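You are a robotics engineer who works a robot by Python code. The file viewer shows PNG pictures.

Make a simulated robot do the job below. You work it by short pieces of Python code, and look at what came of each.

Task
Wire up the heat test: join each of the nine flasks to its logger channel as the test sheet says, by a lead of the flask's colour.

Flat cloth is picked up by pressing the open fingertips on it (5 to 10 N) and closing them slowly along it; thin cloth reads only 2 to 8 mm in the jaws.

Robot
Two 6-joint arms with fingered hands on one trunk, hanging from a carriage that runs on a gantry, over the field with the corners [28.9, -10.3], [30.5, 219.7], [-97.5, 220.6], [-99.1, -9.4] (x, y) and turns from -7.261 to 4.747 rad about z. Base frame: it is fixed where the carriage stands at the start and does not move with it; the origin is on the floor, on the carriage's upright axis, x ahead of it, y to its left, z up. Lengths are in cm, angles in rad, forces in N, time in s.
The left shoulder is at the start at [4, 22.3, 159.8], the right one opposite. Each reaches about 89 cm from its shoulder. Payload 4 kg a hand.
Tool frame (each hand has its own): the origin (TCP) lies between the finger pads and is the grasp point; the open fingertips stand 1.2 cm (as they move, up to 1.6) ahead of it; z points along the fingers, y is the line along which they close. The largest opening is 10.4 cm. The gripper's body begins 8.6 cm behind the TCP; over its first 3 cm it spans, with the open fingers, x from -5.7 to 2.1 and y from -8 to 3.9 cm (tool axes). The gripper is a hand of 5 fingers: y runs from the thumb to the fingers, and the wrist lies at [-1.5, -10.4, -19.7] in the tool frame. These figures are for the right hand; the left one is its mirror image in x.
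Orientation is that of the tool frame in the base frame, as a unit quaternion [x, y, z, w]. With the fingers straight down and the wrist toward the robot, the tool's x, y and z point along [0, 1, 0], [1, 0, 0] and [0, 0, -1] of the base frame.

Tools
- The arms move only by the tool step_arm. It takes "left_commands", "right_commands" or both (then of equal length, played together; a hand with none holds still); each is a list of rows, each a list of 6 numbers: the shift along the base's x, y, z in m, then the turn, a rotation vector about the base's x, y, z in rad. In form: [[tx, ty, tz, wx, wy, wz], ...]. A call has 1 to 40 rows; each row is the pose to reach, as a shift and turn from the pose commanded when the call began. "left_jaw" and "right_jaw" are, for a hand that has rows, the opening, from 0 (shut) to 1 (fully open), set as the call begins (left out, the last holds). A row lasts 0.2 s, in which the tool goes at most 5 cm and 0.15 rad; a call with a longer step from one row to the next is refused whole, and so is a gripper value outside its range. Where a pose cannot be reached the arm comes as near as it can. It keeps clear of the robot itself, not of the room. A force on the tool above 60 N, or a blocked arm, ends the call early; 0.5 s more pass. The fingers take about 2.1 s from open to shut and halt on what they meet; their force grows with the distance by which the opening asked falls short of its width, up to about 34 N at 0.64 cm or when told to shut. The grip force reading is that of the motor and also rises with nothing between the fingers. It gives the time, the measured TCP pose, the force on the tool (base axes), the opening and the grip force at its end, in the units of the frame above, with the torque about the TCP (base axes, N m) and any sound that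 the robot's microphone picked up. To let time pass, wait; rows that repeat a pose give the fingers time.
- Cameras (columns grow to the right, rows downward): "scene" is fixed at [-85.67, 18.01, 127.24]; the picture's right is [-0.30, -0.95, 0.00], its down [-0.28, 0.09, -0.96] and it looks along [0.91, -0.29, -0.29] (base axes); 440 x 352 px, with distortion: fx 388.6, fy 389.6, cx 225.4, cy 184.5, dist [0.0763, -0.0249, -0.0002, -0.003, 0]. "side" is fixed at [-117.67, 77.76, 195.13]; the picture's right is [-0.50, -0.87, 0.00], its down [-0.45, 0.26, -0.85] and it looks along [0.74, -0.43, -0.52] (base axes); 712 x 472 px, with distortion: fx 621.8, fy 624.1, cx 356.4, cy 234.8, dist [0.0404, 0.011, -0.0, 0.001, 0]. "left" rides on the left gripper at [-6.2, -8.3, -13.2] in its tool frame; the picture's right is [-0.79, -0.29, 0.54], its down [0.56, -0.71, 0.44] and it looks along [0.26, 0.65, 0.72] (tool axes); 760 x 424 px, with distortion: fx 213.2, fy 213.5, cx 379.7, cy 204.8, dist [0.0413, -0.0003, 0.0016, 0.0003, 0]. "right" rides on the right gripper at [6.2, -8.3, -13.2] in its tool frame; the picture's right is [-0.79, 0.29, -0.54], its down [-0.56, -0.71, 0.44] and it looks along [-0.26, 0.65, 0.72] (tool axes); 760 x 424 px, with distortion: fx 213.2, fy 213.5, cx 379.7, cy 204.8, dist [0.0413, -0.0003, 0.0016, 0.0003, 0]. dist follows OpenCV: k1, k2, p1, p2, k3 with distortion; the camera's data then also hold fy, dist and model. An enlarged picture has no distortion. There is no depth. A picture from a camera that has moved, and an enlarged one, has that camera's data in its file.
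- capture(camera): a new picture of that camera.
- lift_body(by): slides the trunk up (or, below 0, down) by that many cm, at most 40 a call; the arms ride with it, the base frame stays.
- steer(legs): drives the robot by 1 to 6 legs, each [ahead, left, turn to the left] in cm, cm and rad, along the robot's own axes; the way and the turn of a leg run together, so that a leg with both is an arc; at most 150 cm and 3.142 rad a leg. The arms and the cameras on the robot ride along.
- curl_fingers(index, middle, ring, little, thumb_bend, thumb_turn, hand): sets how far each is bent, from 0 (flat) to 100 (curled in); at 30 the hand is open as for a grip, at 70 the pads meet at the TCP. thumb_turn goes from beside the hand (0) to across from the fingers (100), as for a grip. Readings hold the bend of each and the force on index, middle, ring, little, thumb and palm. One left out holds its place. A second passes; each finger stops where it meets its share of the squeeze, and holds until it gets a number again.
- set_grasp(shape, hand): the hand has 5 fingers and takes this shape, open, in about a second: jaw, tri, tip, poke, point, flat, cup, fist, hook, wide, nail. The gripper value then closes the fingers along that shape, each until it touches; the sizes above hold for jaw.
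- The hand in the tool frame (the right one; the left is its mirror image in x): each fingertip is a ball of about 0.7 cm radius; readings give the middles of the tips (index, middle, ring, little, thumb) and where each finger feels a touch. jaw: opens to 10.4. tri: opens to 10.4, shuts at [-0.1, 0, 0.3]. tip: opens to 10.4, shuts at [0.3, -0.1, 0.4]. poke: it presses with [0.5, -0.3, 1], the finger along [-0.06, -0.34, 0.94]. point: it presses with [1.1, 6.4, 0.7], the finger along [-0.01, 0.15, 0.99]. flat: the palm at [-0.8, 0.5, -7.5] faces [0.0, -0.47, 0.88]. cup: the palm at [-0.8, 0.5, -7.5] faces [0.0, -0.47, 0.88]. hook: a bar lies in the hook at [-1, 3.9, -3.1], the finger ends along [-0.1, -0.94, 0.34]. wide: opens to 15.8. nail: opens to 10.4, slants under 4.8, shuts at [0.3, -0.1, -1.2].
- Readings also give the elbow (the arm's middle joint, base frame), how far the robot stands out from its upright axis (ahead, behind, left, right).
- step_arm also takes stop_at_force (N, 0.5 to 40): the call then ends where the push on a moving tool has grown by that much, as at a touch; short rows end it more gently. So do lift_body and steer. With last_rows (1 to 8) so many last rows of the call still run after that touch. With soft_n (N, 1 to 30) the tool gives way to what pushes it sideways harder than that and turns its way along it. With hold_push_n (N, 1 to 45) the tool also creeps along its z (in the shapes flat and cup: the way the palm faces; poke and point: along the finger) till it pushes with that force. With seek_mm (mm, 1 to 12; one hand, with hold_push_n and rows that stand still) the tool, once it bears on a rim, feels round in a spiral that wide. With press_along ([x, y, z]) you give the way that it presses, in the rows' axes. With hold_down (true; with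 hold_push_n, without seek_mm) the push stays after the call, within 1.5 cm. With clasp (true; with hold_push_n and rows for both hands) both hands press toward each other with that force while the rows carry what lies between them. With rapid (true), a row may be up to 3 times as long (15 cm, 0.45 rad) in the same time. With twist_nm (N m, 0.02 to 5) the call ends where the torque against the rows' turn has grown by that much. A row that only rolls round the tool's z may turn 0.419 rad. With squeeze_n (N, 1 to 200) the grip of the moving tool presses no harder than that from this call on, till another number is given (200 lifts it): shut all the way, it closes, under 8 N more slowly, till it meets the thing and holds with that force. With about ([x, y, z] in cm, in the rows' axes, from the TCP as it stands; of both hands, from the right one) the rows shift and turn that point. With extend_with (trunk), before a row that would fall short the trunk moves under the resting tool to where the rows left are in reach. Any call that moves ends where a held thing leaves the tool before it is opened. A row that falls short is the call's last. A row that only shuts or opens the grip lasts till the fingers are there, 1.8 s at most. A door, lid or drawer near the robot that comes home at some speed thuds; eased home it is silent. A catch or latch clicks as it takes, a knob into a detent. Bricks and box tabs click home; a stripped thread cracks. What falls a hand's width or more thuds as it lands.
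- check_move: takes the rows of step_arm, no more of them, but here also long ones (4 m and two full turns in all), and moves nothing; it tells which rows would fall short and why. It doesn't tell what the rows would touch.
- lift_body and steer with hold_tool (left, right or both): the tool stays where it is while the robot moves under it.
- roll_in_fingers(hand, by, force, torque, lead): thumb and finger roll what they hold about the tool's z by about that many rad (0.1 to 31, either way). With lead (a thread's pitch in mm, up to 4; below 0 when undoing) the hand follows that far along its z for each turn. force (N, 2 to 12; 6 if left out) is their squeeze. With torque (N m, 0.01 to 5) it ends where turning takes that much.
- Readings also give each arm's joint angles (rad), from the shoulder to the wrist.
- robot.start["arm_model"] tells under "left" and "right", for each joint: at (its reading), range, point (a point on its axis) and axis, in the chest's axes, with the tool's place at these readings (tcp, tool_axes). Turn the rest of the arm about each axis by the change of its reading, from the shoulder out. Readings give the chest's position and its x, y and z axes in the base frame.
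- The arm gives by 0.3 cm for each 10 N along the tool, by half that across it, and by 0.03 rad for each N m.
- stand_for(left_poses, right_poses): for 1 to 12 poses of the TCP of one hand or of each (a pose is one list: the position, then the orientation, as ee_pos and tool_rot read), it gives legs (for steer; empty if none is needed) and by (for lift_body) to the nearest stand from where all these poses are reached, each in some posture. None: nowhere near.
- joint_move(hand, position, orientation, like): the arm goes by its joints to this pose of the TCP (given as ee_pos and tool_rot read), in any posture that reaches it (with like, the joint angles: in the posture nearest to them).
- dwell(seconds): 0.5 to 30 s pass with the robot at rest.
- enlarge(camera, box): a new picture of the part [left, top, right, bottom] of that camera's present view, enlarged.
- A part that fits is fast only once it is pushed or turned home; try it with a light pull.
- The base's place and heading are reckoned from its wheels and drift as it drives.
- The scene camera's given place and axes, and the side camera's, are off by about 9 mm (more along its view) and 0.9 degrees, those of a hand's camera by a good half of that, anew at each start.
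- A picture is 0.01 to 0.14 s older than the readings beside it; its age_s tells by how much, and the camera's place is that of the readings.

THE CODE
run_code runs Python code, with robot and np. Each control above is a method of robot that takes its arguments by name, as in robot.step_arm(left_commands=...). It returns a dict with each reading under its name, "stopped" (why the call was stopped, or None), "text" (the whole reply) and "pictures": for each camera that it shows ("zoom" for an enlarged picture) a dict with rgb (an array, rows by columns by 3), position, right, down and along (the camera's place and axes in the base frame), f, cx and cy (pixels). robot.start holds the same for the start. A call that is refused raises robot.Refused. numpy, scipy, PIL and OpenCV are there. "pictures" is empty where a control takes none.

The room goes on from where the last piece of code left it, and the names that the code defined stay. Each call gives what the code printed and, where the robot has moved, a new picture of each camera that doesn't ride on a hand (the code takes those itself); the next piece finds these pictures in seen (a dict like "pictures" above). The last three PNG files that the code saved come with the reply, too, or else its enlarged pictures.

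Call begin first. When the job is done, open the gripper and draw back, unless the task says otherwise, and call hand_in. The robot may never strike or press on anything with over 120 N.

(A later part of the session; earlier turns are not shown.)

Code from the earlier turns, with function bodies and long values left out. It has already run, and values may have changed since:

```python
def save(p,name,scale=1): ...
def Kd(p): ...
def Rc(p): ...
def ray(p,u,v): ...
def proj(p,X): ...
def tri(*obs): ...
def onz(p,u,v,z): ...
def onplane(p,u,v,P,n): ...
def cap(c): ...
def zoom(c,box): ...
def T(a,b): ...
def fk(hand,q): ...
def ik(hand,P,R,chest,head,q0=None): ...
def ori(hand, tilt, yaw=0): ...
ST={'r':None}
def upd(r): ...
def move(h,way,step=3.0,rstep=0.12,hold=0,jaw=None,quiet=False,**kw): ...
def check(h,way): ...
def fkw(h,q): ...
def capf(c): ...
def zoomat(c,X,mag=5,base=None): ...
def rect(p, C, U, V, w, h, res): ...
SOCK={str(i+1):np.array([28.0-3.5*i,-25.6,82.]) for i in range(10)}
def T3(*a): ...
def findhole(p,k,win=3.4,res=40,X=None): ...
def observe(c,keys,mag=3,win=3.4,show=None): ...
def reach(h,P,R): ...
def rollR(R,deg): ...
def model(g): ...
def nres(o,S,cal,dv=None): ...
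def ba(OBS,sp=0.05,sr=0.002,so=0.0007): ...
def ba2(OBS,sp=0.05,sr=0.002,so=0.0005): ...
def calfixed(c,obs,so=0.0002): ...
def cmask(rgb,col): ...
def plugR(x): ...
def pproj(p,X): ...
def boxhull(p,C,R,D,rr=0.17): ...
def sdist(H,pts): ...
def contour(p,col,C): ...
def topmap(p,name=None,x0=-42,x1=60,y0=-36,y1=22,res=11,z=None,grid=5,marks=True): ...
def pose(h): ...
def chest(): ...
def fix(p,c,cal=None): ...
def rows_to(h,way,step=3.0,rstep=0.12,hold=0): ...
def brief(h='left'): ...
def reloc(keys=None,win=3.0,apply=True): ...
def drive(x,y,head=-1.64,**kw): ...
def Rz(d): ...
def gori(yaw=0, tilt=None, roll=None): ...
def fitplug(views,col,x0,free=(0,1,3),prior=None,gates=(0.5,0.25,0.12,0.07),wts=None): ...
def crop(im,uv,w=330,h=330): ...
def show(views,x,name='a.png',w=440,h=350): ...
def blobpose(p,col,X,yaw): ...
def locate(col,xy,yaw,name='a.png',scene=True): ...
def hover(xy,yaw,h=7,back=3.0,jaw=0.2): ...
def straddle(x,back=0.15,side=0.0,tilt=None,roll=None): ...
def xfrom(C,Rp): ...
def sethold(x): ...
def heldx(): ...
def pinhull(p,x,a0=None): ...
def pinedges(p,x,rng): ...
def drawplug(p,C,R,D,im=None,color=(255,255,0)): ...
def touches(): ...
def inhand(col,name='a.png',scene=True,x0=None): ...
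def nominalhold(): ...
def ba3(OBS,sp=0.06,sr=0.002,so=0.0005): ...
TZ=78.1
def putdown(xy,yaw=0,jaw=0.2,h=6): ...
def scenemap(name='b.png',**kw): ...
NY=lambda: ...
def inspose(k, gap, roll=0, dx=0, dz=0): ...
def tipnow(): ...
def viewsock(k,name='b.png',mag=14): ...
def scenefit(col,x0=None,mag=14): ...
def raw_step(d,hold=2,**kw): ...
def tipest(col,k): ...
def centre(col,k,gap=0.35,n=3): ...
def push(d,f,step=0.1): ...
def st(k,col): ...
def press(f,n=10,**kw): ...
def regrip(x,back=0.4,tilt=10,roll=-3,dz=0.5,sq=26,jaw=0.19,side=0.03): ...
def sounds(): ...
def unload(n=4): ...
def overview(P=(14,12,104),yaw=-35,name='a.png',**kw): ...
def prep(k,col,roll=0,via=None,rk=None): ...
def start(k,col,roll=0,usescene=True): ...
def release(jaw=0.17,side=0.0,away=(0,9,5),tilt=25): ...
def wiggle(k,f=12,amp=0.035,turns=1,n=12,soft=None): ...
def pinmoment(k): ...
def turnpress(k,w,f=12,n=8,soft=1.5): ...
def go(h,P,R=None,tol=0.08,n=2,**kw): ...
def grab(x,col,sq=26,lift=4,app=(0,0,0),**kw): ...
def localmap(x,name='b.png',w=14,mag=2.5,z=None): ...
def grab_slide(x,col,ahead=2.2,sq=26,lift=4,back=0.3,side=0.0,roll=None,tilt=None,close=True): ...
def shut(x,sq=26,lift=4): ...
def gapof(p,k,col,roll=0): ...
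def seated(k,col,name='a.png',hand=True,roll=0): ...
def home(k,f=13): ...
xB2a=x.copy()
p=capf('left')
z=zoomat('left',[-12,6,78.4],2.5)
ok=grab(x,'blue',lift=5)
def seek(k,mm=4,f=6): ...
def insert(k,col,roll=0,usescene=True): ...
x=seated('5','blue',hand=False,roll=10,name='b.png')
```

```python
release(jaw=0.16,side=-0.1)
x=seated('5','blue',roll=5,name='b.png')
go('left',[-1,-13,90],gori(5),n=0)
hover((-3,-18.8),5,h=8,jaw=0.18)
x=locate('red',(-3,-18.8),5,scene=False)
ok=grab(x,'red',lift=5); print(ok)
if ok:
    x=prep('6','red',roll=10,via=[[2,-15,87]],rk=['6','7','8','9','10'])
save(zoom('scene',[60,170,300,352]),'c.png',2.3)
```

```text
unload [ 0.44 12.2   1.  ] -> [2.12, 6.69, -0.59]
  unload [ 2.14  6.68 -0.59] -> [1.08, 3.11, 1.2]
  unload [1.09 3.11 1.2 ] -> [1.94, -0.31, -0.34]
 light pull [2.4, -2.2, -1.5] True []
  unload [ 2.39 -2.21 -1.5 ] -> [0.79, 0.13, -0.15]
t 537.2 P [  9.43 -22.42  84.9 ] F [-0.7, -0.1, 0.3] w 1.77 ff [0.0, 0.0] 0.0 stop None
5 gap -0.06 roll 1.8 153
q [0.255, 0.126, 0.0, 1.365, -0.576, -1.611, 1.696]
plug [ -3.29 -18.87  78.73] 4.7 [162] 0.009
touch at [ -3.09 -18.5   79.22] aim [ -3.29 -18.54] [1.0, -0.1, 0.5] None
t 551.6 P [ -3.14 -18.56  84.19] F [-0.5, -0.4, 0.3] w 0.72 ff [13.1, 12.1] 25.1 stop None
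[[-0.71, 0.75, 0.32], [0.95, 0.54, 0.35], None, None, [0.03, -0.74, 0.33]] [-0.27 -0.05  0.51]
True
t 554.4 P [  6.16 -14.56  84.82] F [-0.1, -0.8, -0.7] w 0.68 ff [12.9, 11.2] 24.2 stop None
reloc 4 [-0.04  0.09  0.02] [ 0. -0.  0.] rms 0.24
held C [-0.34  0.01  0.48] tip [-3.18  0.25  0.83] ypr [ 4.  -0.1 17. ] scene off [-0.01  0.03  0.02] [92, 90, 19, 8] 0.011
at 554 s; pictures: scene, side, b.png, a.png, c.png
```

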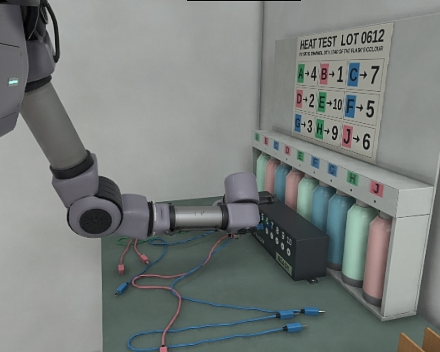

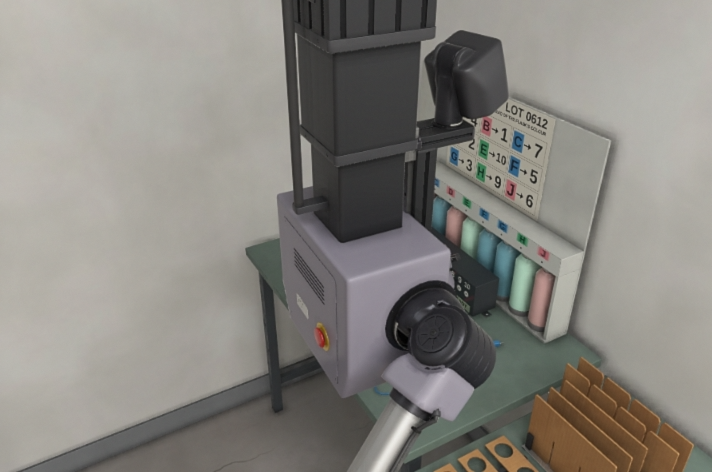

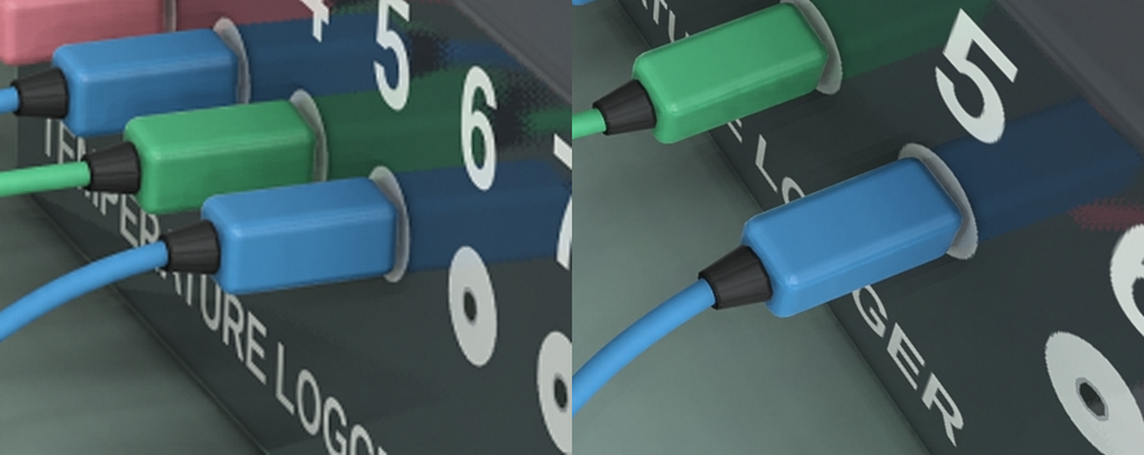

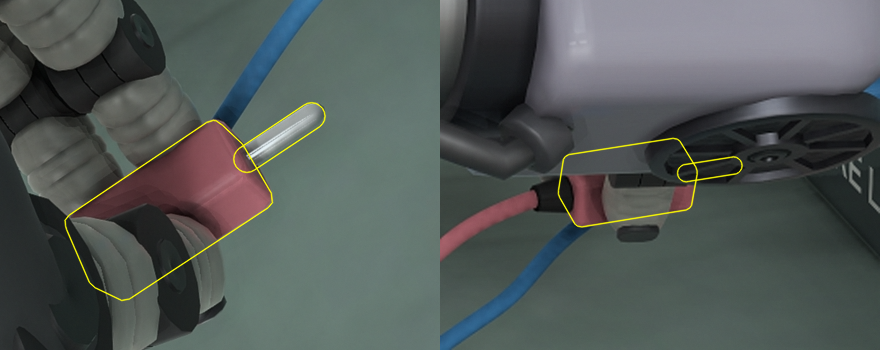

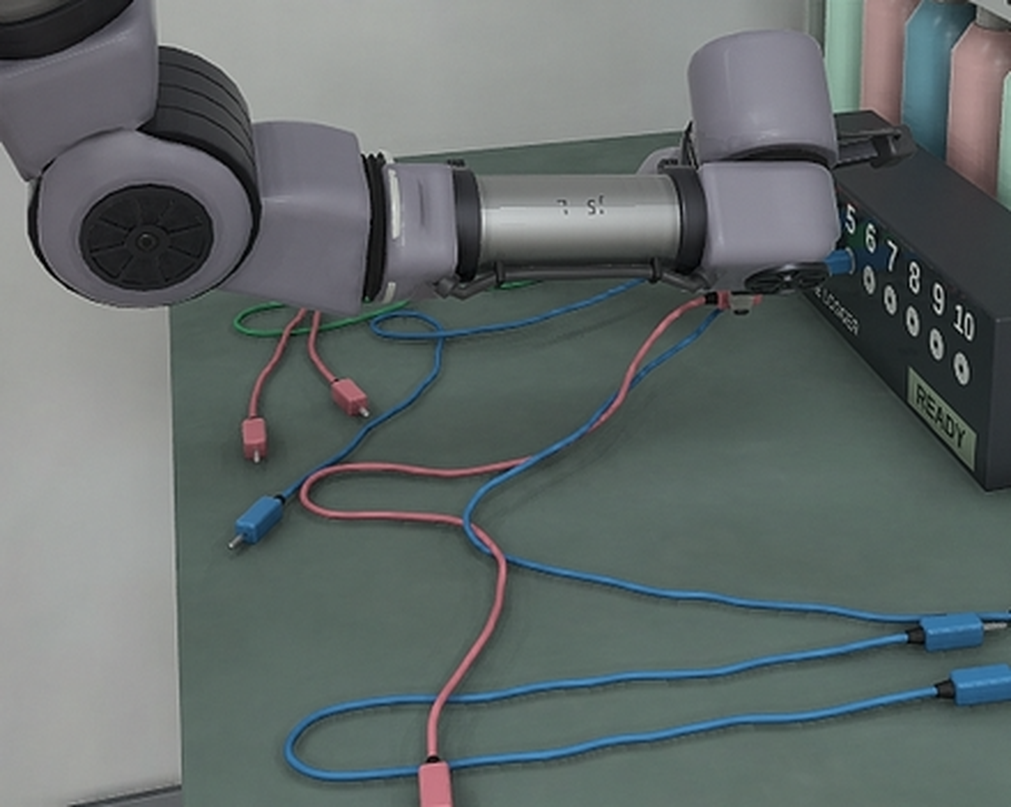

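```python
BIAS=np.array([0.05,0,0.05])
rl=np.degrees(heldx()[5])
sn=insert('6','red',roll=rl,usescene=False)
if sn:
    release(jaw=0.16,side=-0.1); x=seated('6','red',roll=3,name='b.png')
    go('left',[12,-6,96],gori(-10,15),n=0); scenemap('c.png',y1=30)
```

```text
started: tip [ 0.14 -0.47  0.13] [ 0.14 -0.47  0.13] F [-1.4, 1.1, 0.0] stop
 turn [0.3 0.  1.4] tip [ 0.12 -1.03  0.06] [-2.0, 12.0, 2.6] M [-0.02 -0.01  0.04] [ 0.9 -0.8 17. ] [13.0, 12.0] [] None
 turn [-0.4 -0.   0.7] tip [ 0.28 -1.11  0.04] [-0.4, 12.4, 1.1] M [-0.01  0.03  0.05] [ 2.1 -0.8 17.4] [13.2, 13.9] [] None
 turn [-0.2 -0.   0.9] tip [ 0.18 -1.17  0.1 ] [0.8, 13.8, 1.5] M [-0.01  0.01  0.01] [ 2.9 -0.4 17. ] [13.3, 13.9] [] None
 turn [-0.2 -0.   0.3] tip [ 0.15 -1.57  0.01] [-0.5, 10.1, 1.9] M [0.05 0.02 0.04] [ 3.  -0.1 16.7] [12.7, 14.1] ['heard: snap'] None
 turn [0. 0. 0.] tip [ 0.27 -1.69  0.07] [-1.6, 16.3, 4.0] M [ 0.05 -0.02  0.05] [ 3.4 -0.4 16.9] [13.4, 13.1] [] None
snap True
  unload [-1.58 16.3   4.  ] -> [1.91, 4.9, -0.24]
  unload [ 1.92  4.9  -0.24] -> [0.83, 0.75, -0.27]
 light pull [0.5, -1.8, -1.5] True []
  unload [ 0.5 -1.8 -1.5] -> [0.42, -1.32, -0.89]
  unload [ 0.42 -1.32 -0.89] -> [0.33, 1.26, -0.09]
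t 576.2 P [  5.97 -22.37  84.8 ] F [-0.2, 0.0, -0.5] w 1.91 ff [0.2, 0.0] 0.0 stop None
6 gap -0.04 roll 5.7 155
at 581 s; pictures: scene, side, b.png, c.png
```

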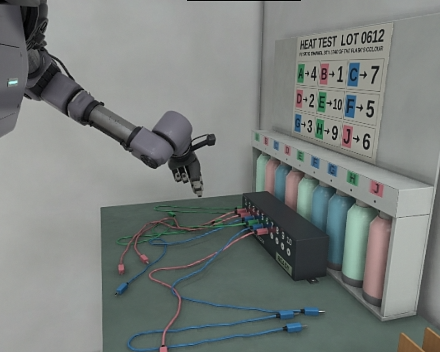

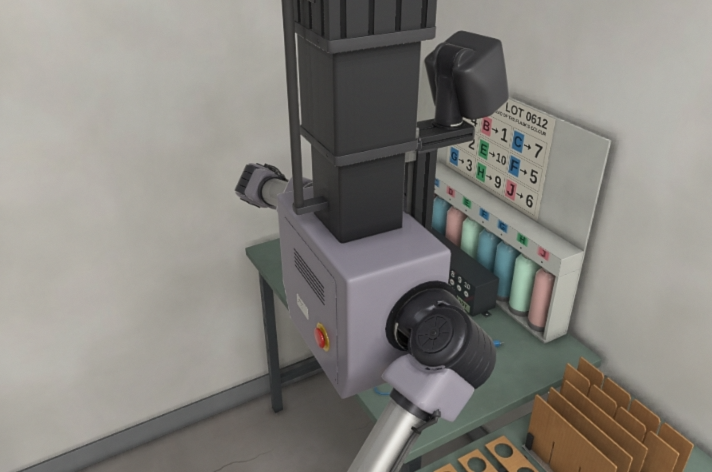

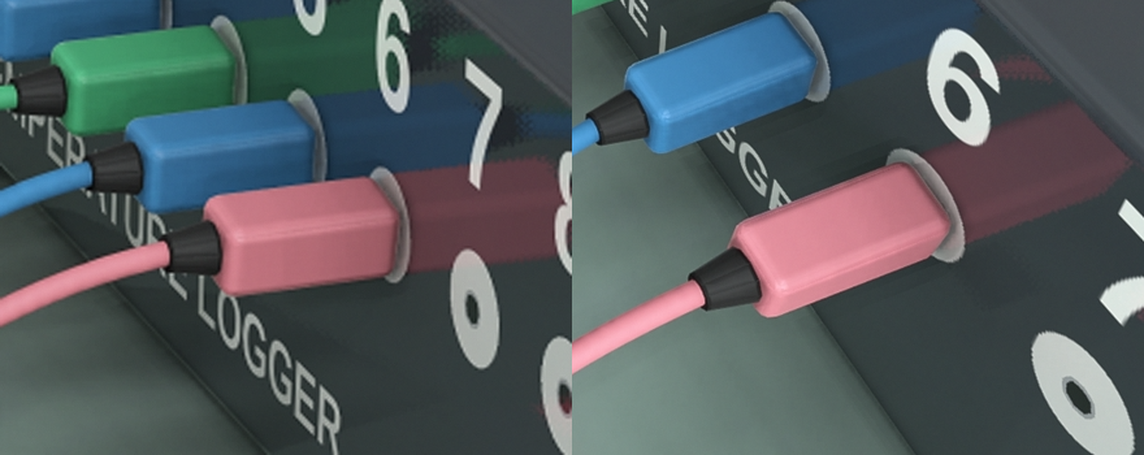

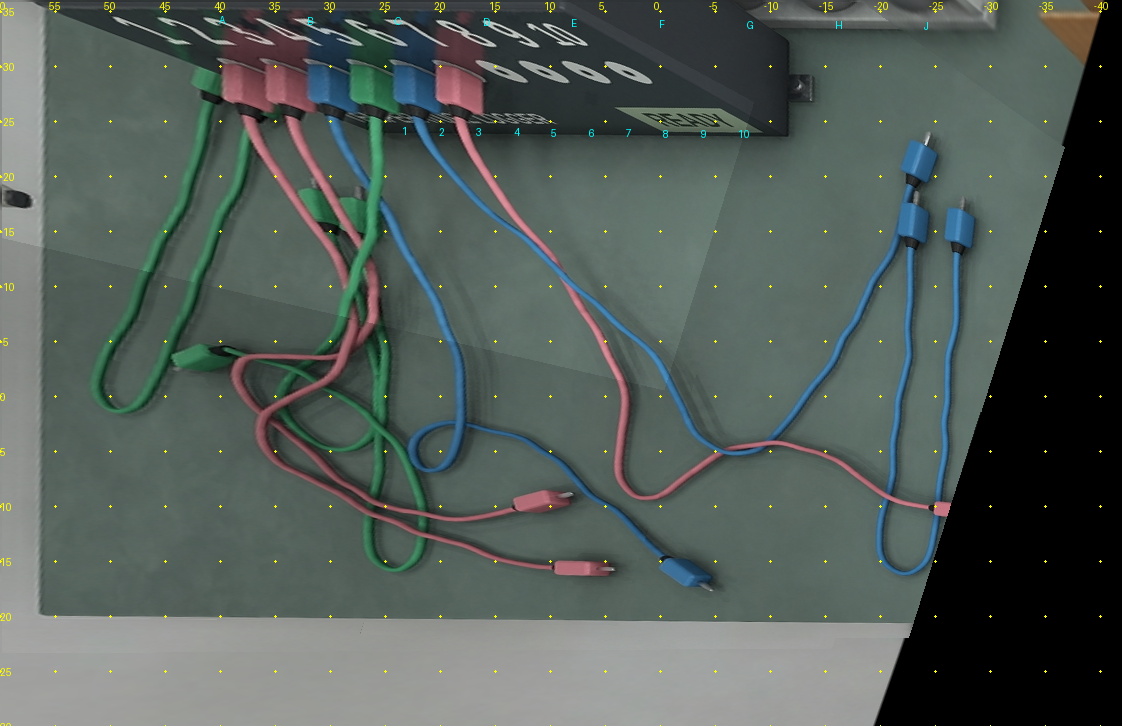

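```python
go('left',[0,-9,93],gori(-10,15),n=0)
drive(-64,36)
reloc([str(i) for i in range(7,11)]+['F','G','H'])
hover((-27.3,-15.3),-2,h=8,jaw=0.18)
x=locate('blue',(-27.3,-15.3),-2,scene=False); localmap(x)
ok=grab(x,'blue',lift=5,roll=-5,back=0.35); print(ok)
if ok:
    go('left',[-24,-16,93],gori(0),n=0,step=1.5); go('left',[-16,-15,93],gori(0),n=0,step=1.5); brief()
    drive(-48,35); brief()
    P,R=inspose('7',6,8); go('left',[2.8,-14.5,90],R,n=0,step=1.5); go('left',P,R,n=0,step=1.5); reloc(['7','8','9','10']); x=inhand('blue',scene=False)
save(zoom('scene',[60,170,340,352]),'c.png',2.3)
```

```text
drive [-64.05  36.16 134.9 ] None
reloc 4 [ 0.1  -0.07  0.04] [ 0. -0. -0.] rms 0.16
q [0.145, 0.033, 0.0, 1.511, -0.665, -1.567, 1.599]
plug [-27.32 -15.29  78.73] -6.3 [164] 0.009
touch at [-27.41 -15.13  79.48] aim [-27.22 -14.91] [0.5, 0.3, 0.5] [None, None, None, None, [0.09, -1.98, 1.17]]
t 596.4 P [-27.59 -15.02  84.53] F [0.8, 0.9, 0.6] w 0.69 ff [12.3, 12.8] 25.0 stop None
[[-0.7, 0.79, 0.29], [1.05, 0.67, 0.37], None, None, [0.05, -0.63, 0.28]] [-0.03 -0.05  0.65]
True
t 599.9 P [-15.81 -15.18  92.94] F [-0.1, -0.1, 0.6] w 0.69 ff [12.2, 12.6] 25.0 stop None
drive [-48.3   34.96 134.91] None
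t 601.6 P [  0.03 -15.96  92.87] F [0.3, 0.1, 0.0] w 0.66 ff [12.7, 12.0] 24.8 stop None
reloc 4 [-0.18  0.07 -0.04] [ 0.  0. -0.] rms 0.15
held C [-0.13  0.03  0.56] tip [-2.97  0.28  0.93] ypr [ 3.7 -0.7 12.2] scene off [0. 0. 0.] [74, 18] 0.018
at 604 s; pictures: scene, side, b.png, a.png, c.png
```

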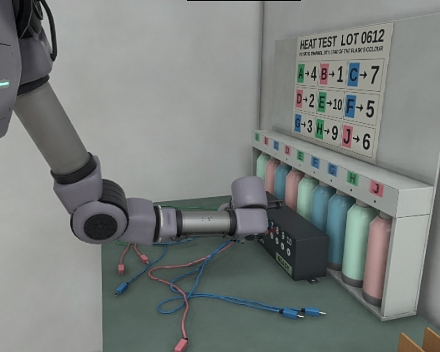

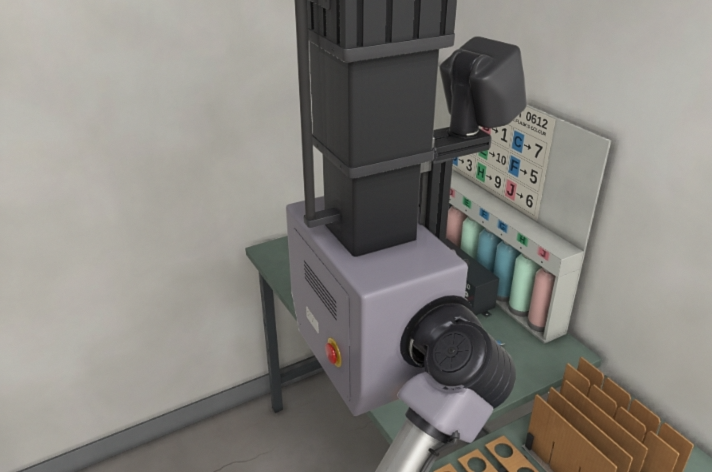

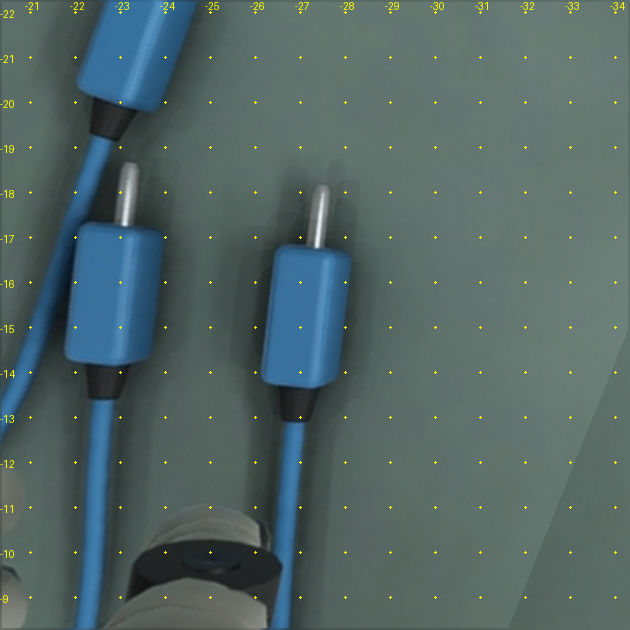

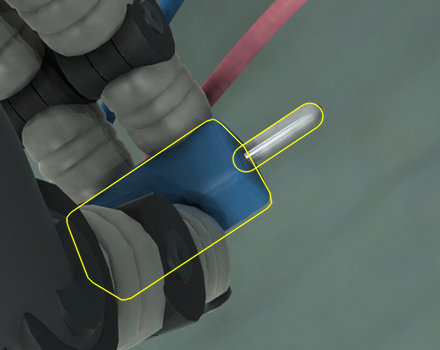

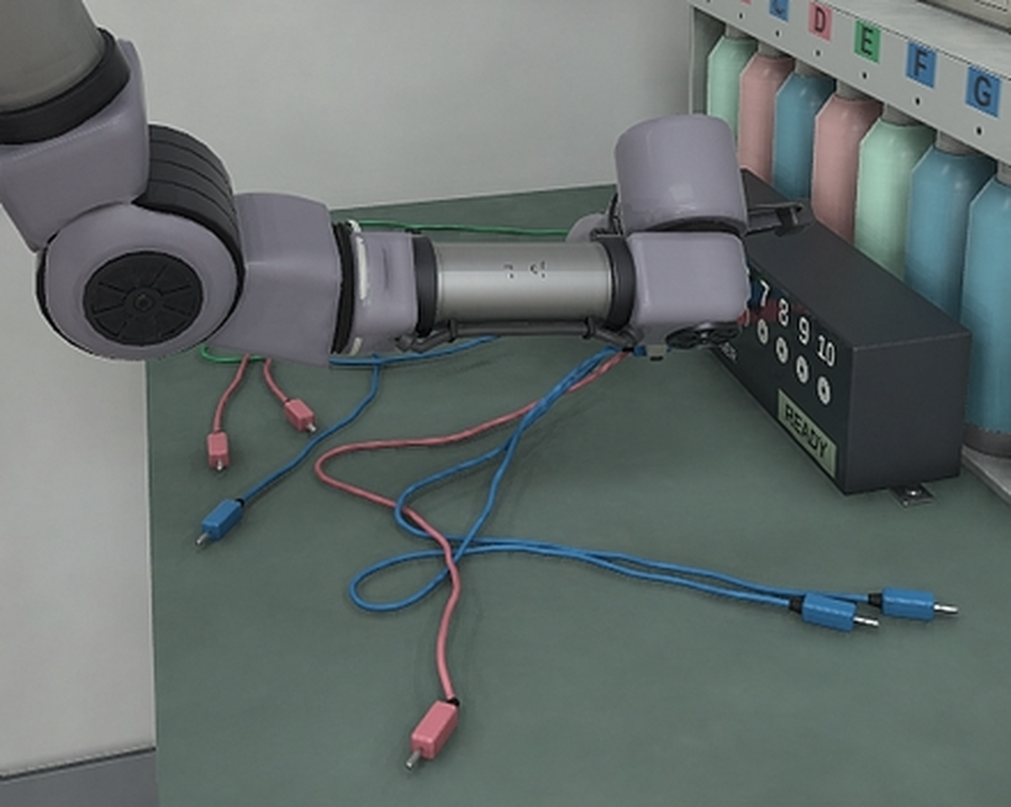

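```python
BIAS=np.array([0.08,0,0.03])
rl=np.degrees(heldx()[5])
sn=insert('7','blue',roll=rl+1,usescene=False)
if sn:
    release(jaw=0.16,side=-0.1); x=seated('7','blue',roll=3,name='b.png')
    go('left',[8,-6,96],gori(-10,15),n=0); scenemap('c.png',y1=30)
```

```text
started: tip [ 0.09 -0.45 -0.05] [ 0.09 -0.45 -0.05] F [0.1, 2.4, 1.5] stop
 turn [0.3 0.  1.4] tip [ 0.16 -0.91 -0.12] [-1.4, 11.3, 5.5] M [0.07 0.01 0.03] [ 0.7 -0.4 13.2] [14.4, 11.1] [] None
 turn [1.3 0.  0.7] tip [ 0.32 -1.12 -0.08] [0.3, 12.1, 1.4] M [0.01 0.03 0.04] [ 1.5 -2.2 13.1] [13.1, 13.6] [] None
 turn [0.1 0.  0.9] tip [ 0.22 -1.22  0.01] [0.8, 13.6, 1.4] M [-0.01  0.02 -0.02] [ 2.4 -2.2 13. ] [13.1, 13.8] [] None
 turn [-0.2 -0.  -0.3] tip [ 0.22 -1.23  0.01] [1.0, 12.6, 1.3] M [-0.04  0.02  0.05] [ 2.4 -2.2 13. ] [13.2, 13.8] [] None
 turn [-0.8 -0.   1. ] tip [ 0.15 -1.67  0.03] [0.4, 16.3, 2.5] M [-0.18 -0.05  0.08] [ 3.3 -1.2 13.2] [18.1, 13.9] ['heard: snap'] None
 turn [0. 0. 0.] tip [ 0.14 -1.68  0.04] [-1.0, 17.8, 1.6] M [-0.25 -0.01  0.12] [ 3.5 -1.4 13.2] [19.7, 13.9] [] None
snap True
  unload [-1.  17.8  1.6] -> [1.52, 4.47, -0.95]
  unload [ 1.52  4.47 -0.95] -> [0.99, 0.26, -1.83]
  unload [ 0.99  0.26 -1.83] -> [0.44, -0.44, -2.62]
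 light pull [1.0, -0.8, -1.3] True []
  unload [ 1.  -0.8 -1.3] -> [0.84, -1.16, -1.1]
  unload [ 0.84 -1.16 -1.1 ] -> [0.08, -0.07, 0.68]
t 628.8 P [  2.47 -22.39  84.77] F [0.2, 2.4, 0.0] w 1.81 ff [2.2, 0.0] 0.0 stop None
7 gap -0.04 roll 2.2 162
at 635 s; pictures: scene, side, b.png, c.png
```

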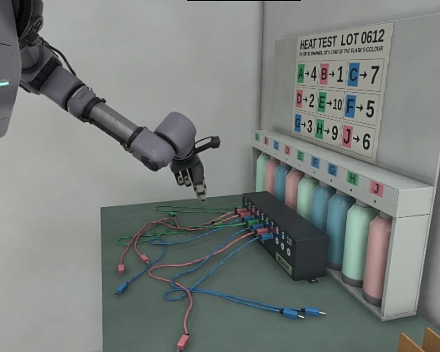

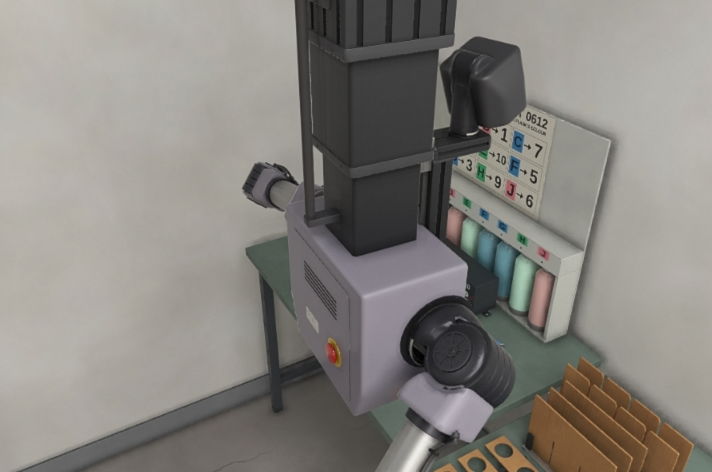

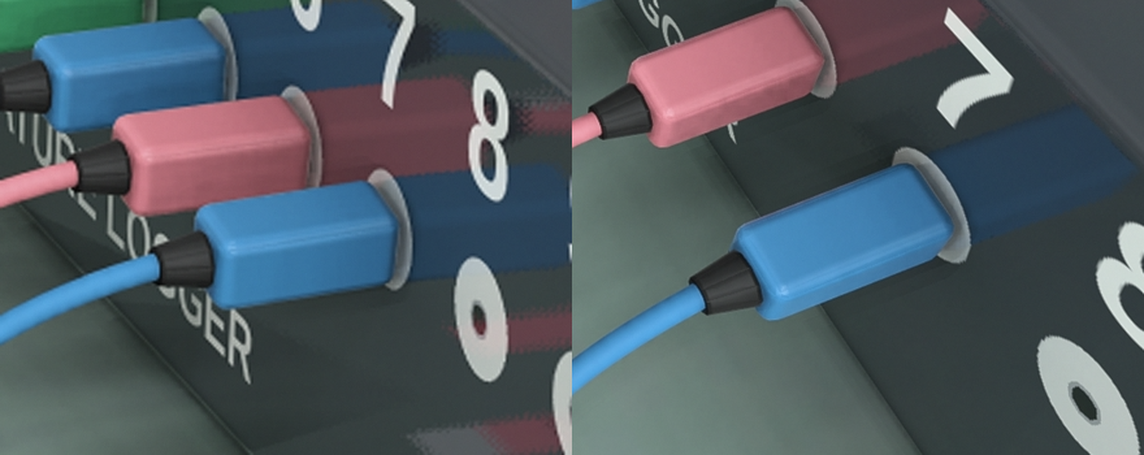

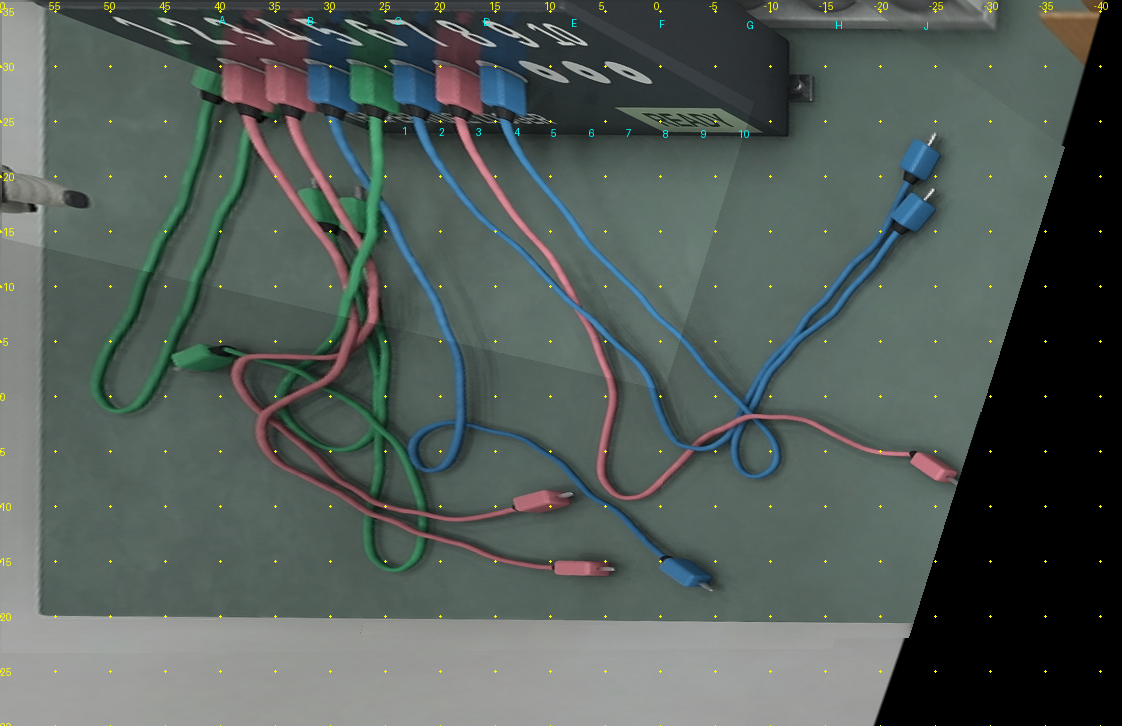

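```python
drive(-24,44)
go('left',[30,6,98],gori(-25,12),n=0); reloc(['8','9','10','A','B','C','D'])
p=capf('left'); save(p,'a.png',1.4)
go('left',[30,16,97],gori(-5,0),n=0)
p1=capf('left'); z1=zoomat('left',[30,0,79],2.5)
topmap([p1,z1],'b.png',x0=12,x1=54,y0=-24,y1=20,res=24,z=TZ+0.3,marks=False)
save(z1,'c.png',1.4)
```

```text
drive [-23.9   43.69 134.89] None
Traceback (most recent call last):
  File "code76", line 3, in <module>
    go('left',[30,6,98],gori(-25,12),n=0); reloc(['8','9','10','A','B','C','D'])
    ~~^^^^^^^^^^^^^^^^^^^^^^^^^^^^^^^^^^^
  File "code53", line 9, in go
    raise RuntimeError('move ended short: %s aim %s ang %.2f q %s %s'%(p,P,ang,r[h+'_joint angles'],r['stopped'] or r['text'].split('\n')[-1]))
RuntimeError: move ended short: [32.45  2.42 95.95] aim [30.  6. 98.] ang 0.25 q [-0.695, 1.351, 0.0, 2.016, 0.262, -1.237, 2.388] chest axes: [[-0.0677, -0.9977, -0.0001], [0.9977, -0.0677, -0.0002], [0.0001, -0.0001, 1.0]]
at 637 s; pictures: scene, side
```

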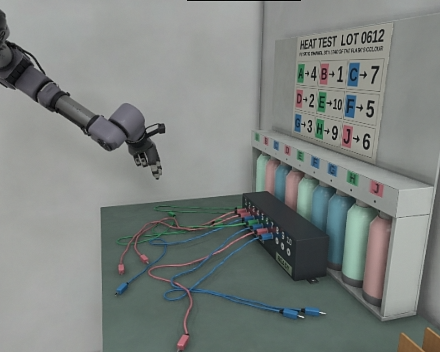

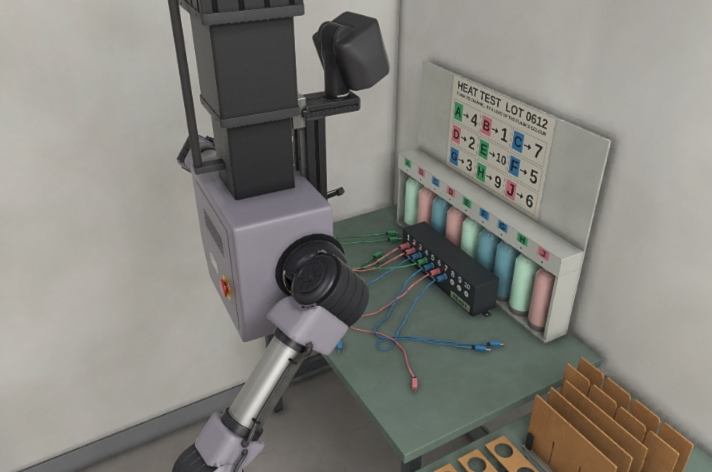

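```python
go('left',[30,-2,93],gori(-10,12),n=0)
drive(-14,50,hold_tool='left'); upd(robot.lift_body(by=6,hold_tool='left')); brief(); print(ST['r']['left_joint angles'])
go('left',[30,4,98],gori(-25,20),n=0); reloc(['8','9','10','A','B','C','D'])
p=capf('left'); save(p,'a.png',1.4)
go('left',[30,16,96],gori(-5,5),n=0); print(ST['r']['left_joint angles'])
p1=capf('left'); z1=zoomat('left',[30,0,79],2.5)
topmap([p1,z1],'b.png',x0=12,x1=54,y0=-24,y1=20,res=24,z=TZ+0.3,marks=False)
save(z1,'c.png',1.4)
```

```text
drive [-14.16  49.98 134.63] None
t 643.8 P [30.01 -2.01 92.98] F [-0.1, -0.2, -0.6] w 1.85 ff [0.0, 0.0] 0.0 stop None
[0.143, 0.244, 0.0, 1.506, -0.435, -1.389, 1.548]
reloc: too few 1
[-0.323, 0.349, 0.0, 2.072, -0.38, -1.714, 1.635]
at 647 s; pictures: scene, side, a.png, b.png, c.png
```

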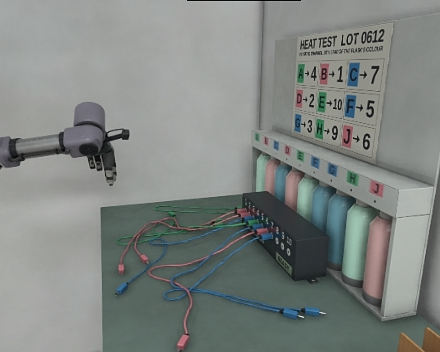

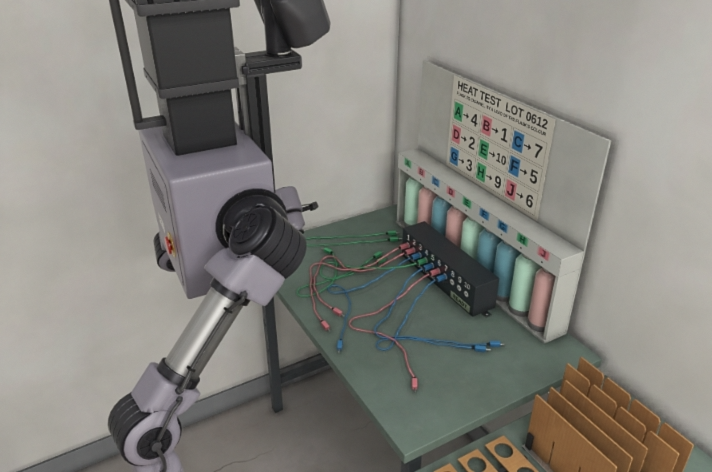

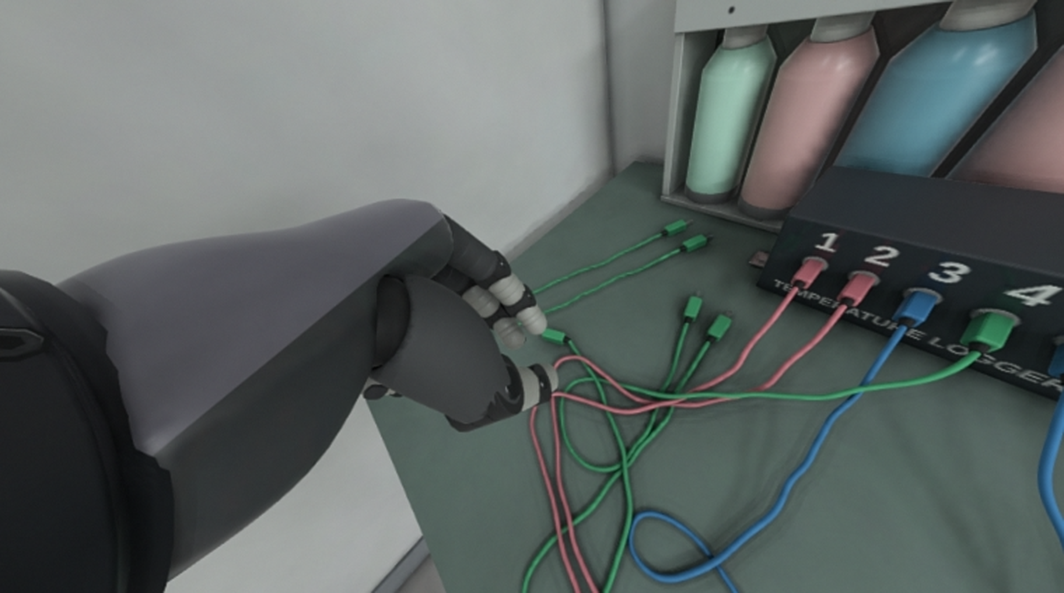

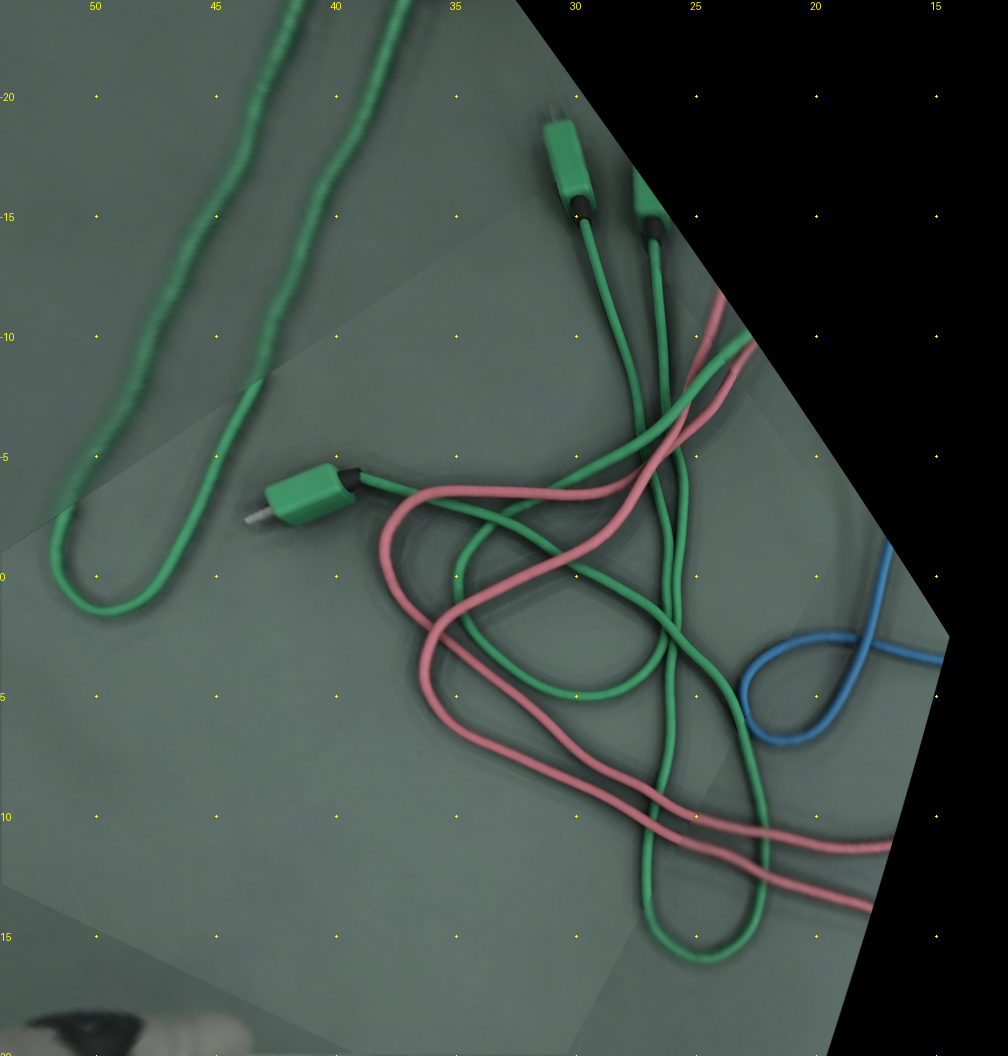

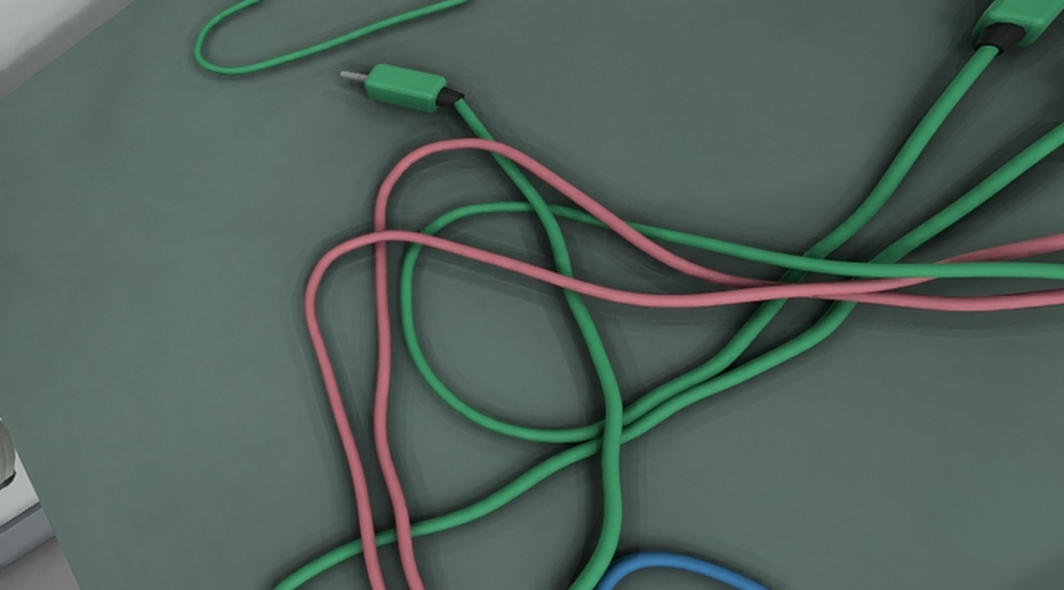

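```python
go('left',[32,4,97],gori(-15,25),n=0)
upd(robot.lift_body(by=-6,hold_tool='left')); drive(-16,32); brief()
go('left',[30,-12,101],gori(-15,35),n=0); reloc(['A','B','C','D','E'])
print(reach('left',[36,-27,79.3],gori(-18)))
go('left',[37,-20,92],gori(-18,8),n=0)
TILT=7
hover((36.2,-27.2),-18,h=8,jaw=0.18)
x=locate('green',(36.2,-27.2),-18,scene=False); localmap(x); save(cap('left'),'c.png')
```

```text
drive [-16.    31.59 134.86] None
t 652.0 P [ 30.01 -14.48  96.8 ] F [0.2, -0.1, 0.1] w 1.85 ff [0.0, 0.0] 0.1 stop None
reloc 3 [-0.09 -0.17  0.06] [ 0. -0.  0.] rms 0.11
(array([ 0.46,  0.32,  0.  ,  0.75, -0.42, -0.93,  1.46]), np.float64(0.0), np.float64(0.72))
q [0.284, 0.414, 0.0, 1.206, -0.248, -1.178, 1.363]
plug [ 35.9  -27.04  78.73] -24.0 [153] 0.024
at 656 s; pictures: scene, side, a.png, b.png, c.png
```

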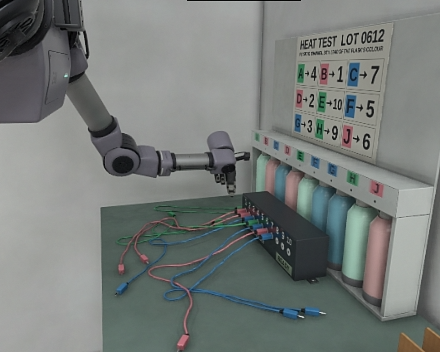

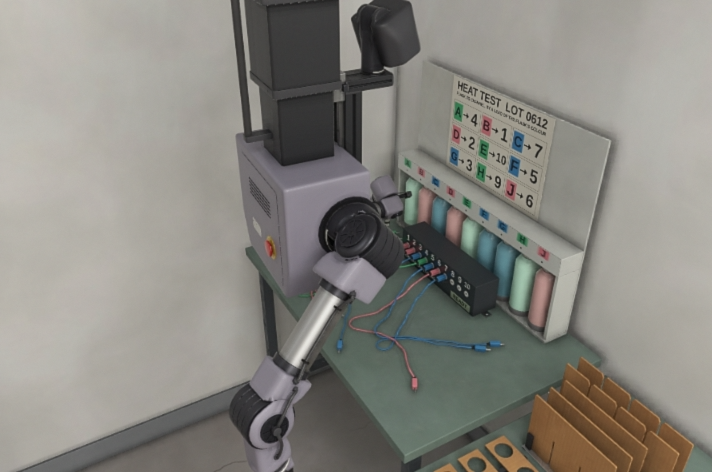

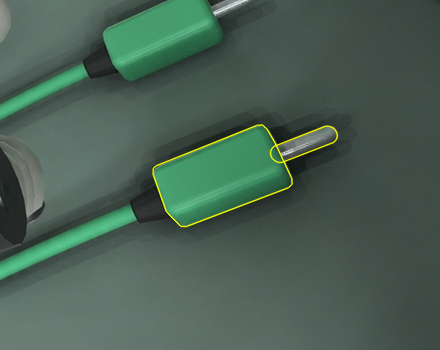

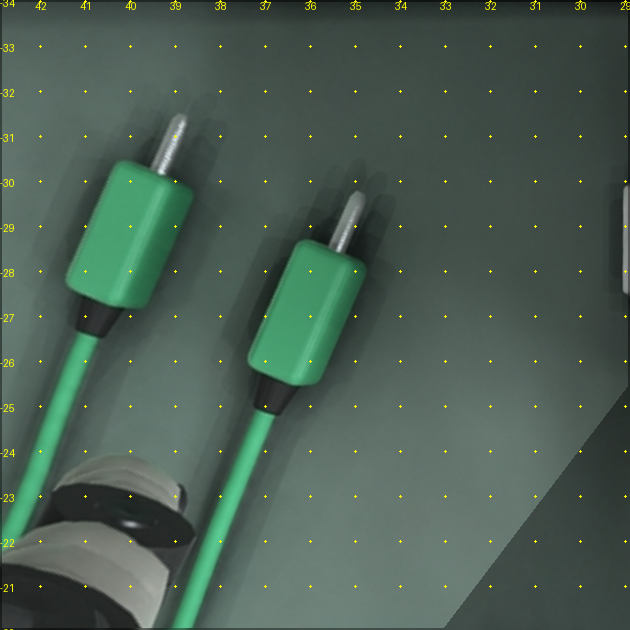

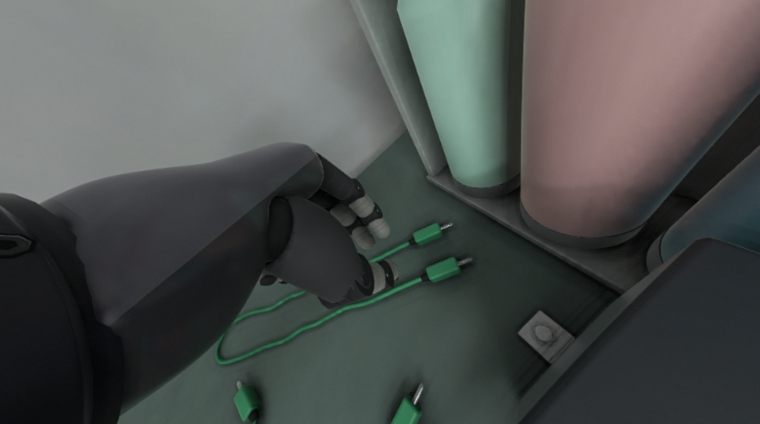

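```python
yaw=np.degrees(x[3]); Pq=x[:3]+Rz(yaw)@np.array([0.03,0.35,0])
go('left',[Pq[0],Pq[1],TZ+7.5],gori(yaw,7,-3),n=0,step=1)
r=move('left',[([Pq[0],Pq[1],TZ+3.6],gori(yaw,7,-3))],step=0.3,stop_at_force=3)
ok=(not r['stopped']) and grab(x,'green',lift=6,back=0.35); print(ok)
if ok:
    go('left',[36,-18,92],gori(-15),n=0,step=1.5); go('left',[26,-14,96],gori(-5),n=0,step=1.5); go('left',[20,-14,96],gori(0),n=0,step=1.5); brief()
    save(zoom('scene',[60,170,340,352]),'b.png',2.3)
```

```text
t 660.5 P [ 35.72 -26.56  81.55] F [0.2, -0.1, -1.2] w 1.95 ff [0.0, 0.1] 0.0 stop None
touch at [ 36.03 -26.44  79.34] aim [ 35.98 -26.69] [0.2, -1.1, -0.3] None
t 670.6 P [ 36.06 -26.59  85.39] F [0.5, -0.8, 0.1] w 0.84 ff [12.6, 11.9] 24.6 stop None
[[-0.73, 0.71, 0.31], [1.02, 0.67, 0.35], None, None, [-0.04, -0.58, 0.13]] [-0.52 -0.05  0.65]
True
t 676.3 P [ 19.99 -14.31  96.04] F [-0.9, 0.5, -0.4] w 0.76 ff [12.8, 12.1] 24.8 stop None
at 676 s; pictures: scene, side, b.png
```

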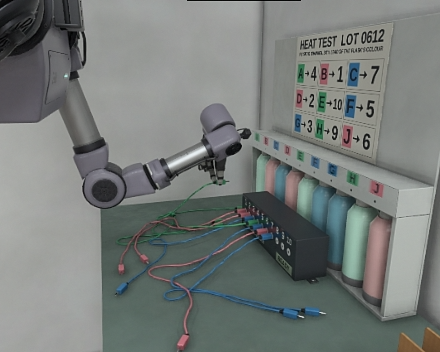

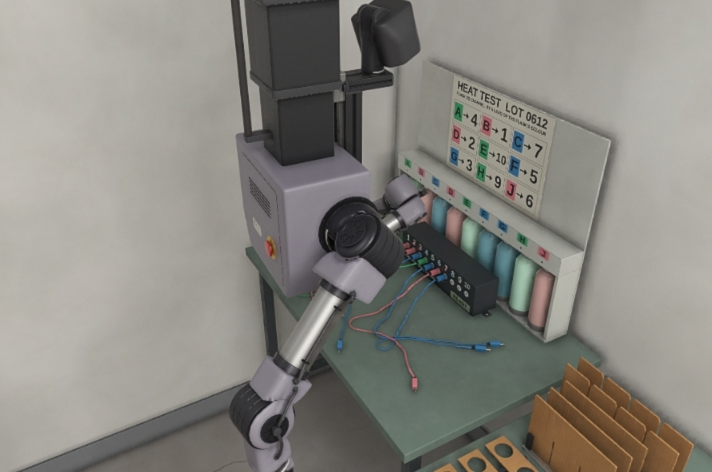

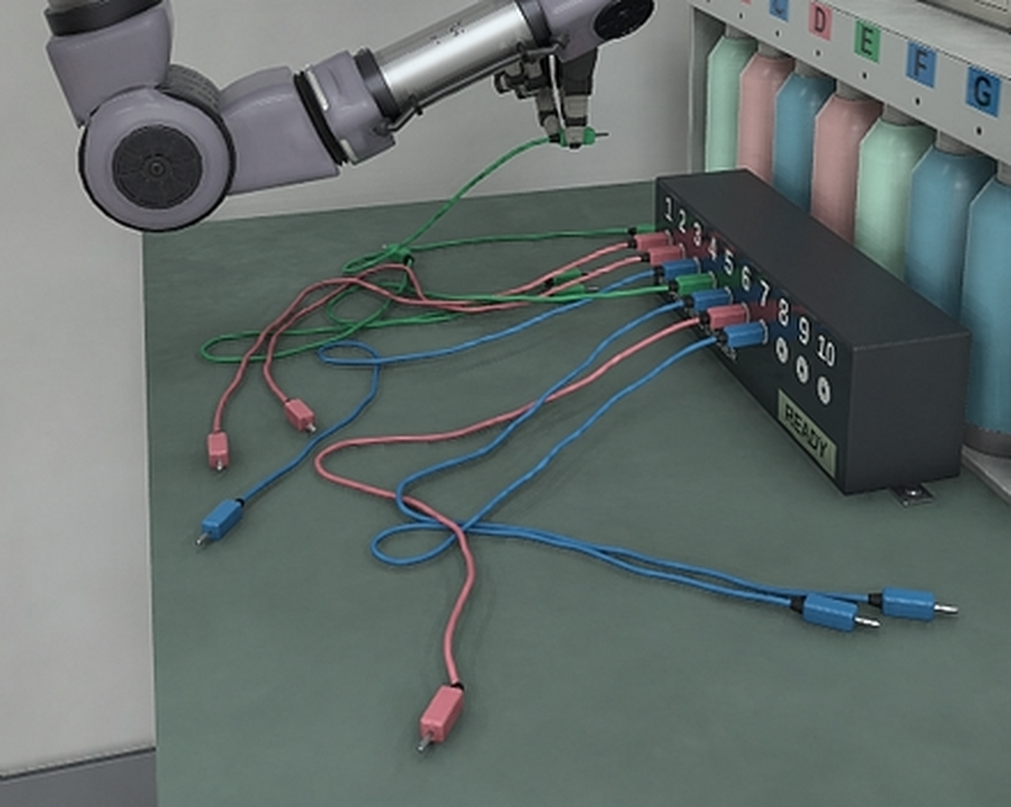

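```python
drive(-40,33,stop_at_force=6); brief()
save(zoom('scene',[60,170,340,352]),'b.png',2.3)
P,R=inspose('9',6,3); go('left',[-4,-14,91],R,n=0,step=1.5)
drive(-50,35,hold_tool='left')
go('left',P,R,n=0,step=1.5); brief(); reloc(['8','9','10']); x=inhand('green',scene=False)
save(zoom('scene',[60,170,340,352]),'c.png',2.3)
```

```text
drive [-40.34  33.1  134.99] None
t 681.6 P [ -4.54 -12.63  95.99] F [-0.6, 0.3, -0.6] w 0.79 ff [12.7, 12.2] 24.8 stop None
drive [-50.14  35.04 134.94] None
t 687.4 P [ -3.77 -14.5   84.89] F [0.0, -0.7, 0.1] w 0.72 ff [13.9, 10.7] 24.7 stop None
reloc 3 [ 0.14  0.26 -0.06] [-0.  0.  0.] rms 0.15
held C [-0.55 -0.02  0.69] tip [-3.38  0.2   1.15] ypr [ 0.  -1.9 11.6] scene off [0. 0. 0.] [89, 18] 0.013
at 687 s; pictures: scene, side, b.png, a.png, c.png
```

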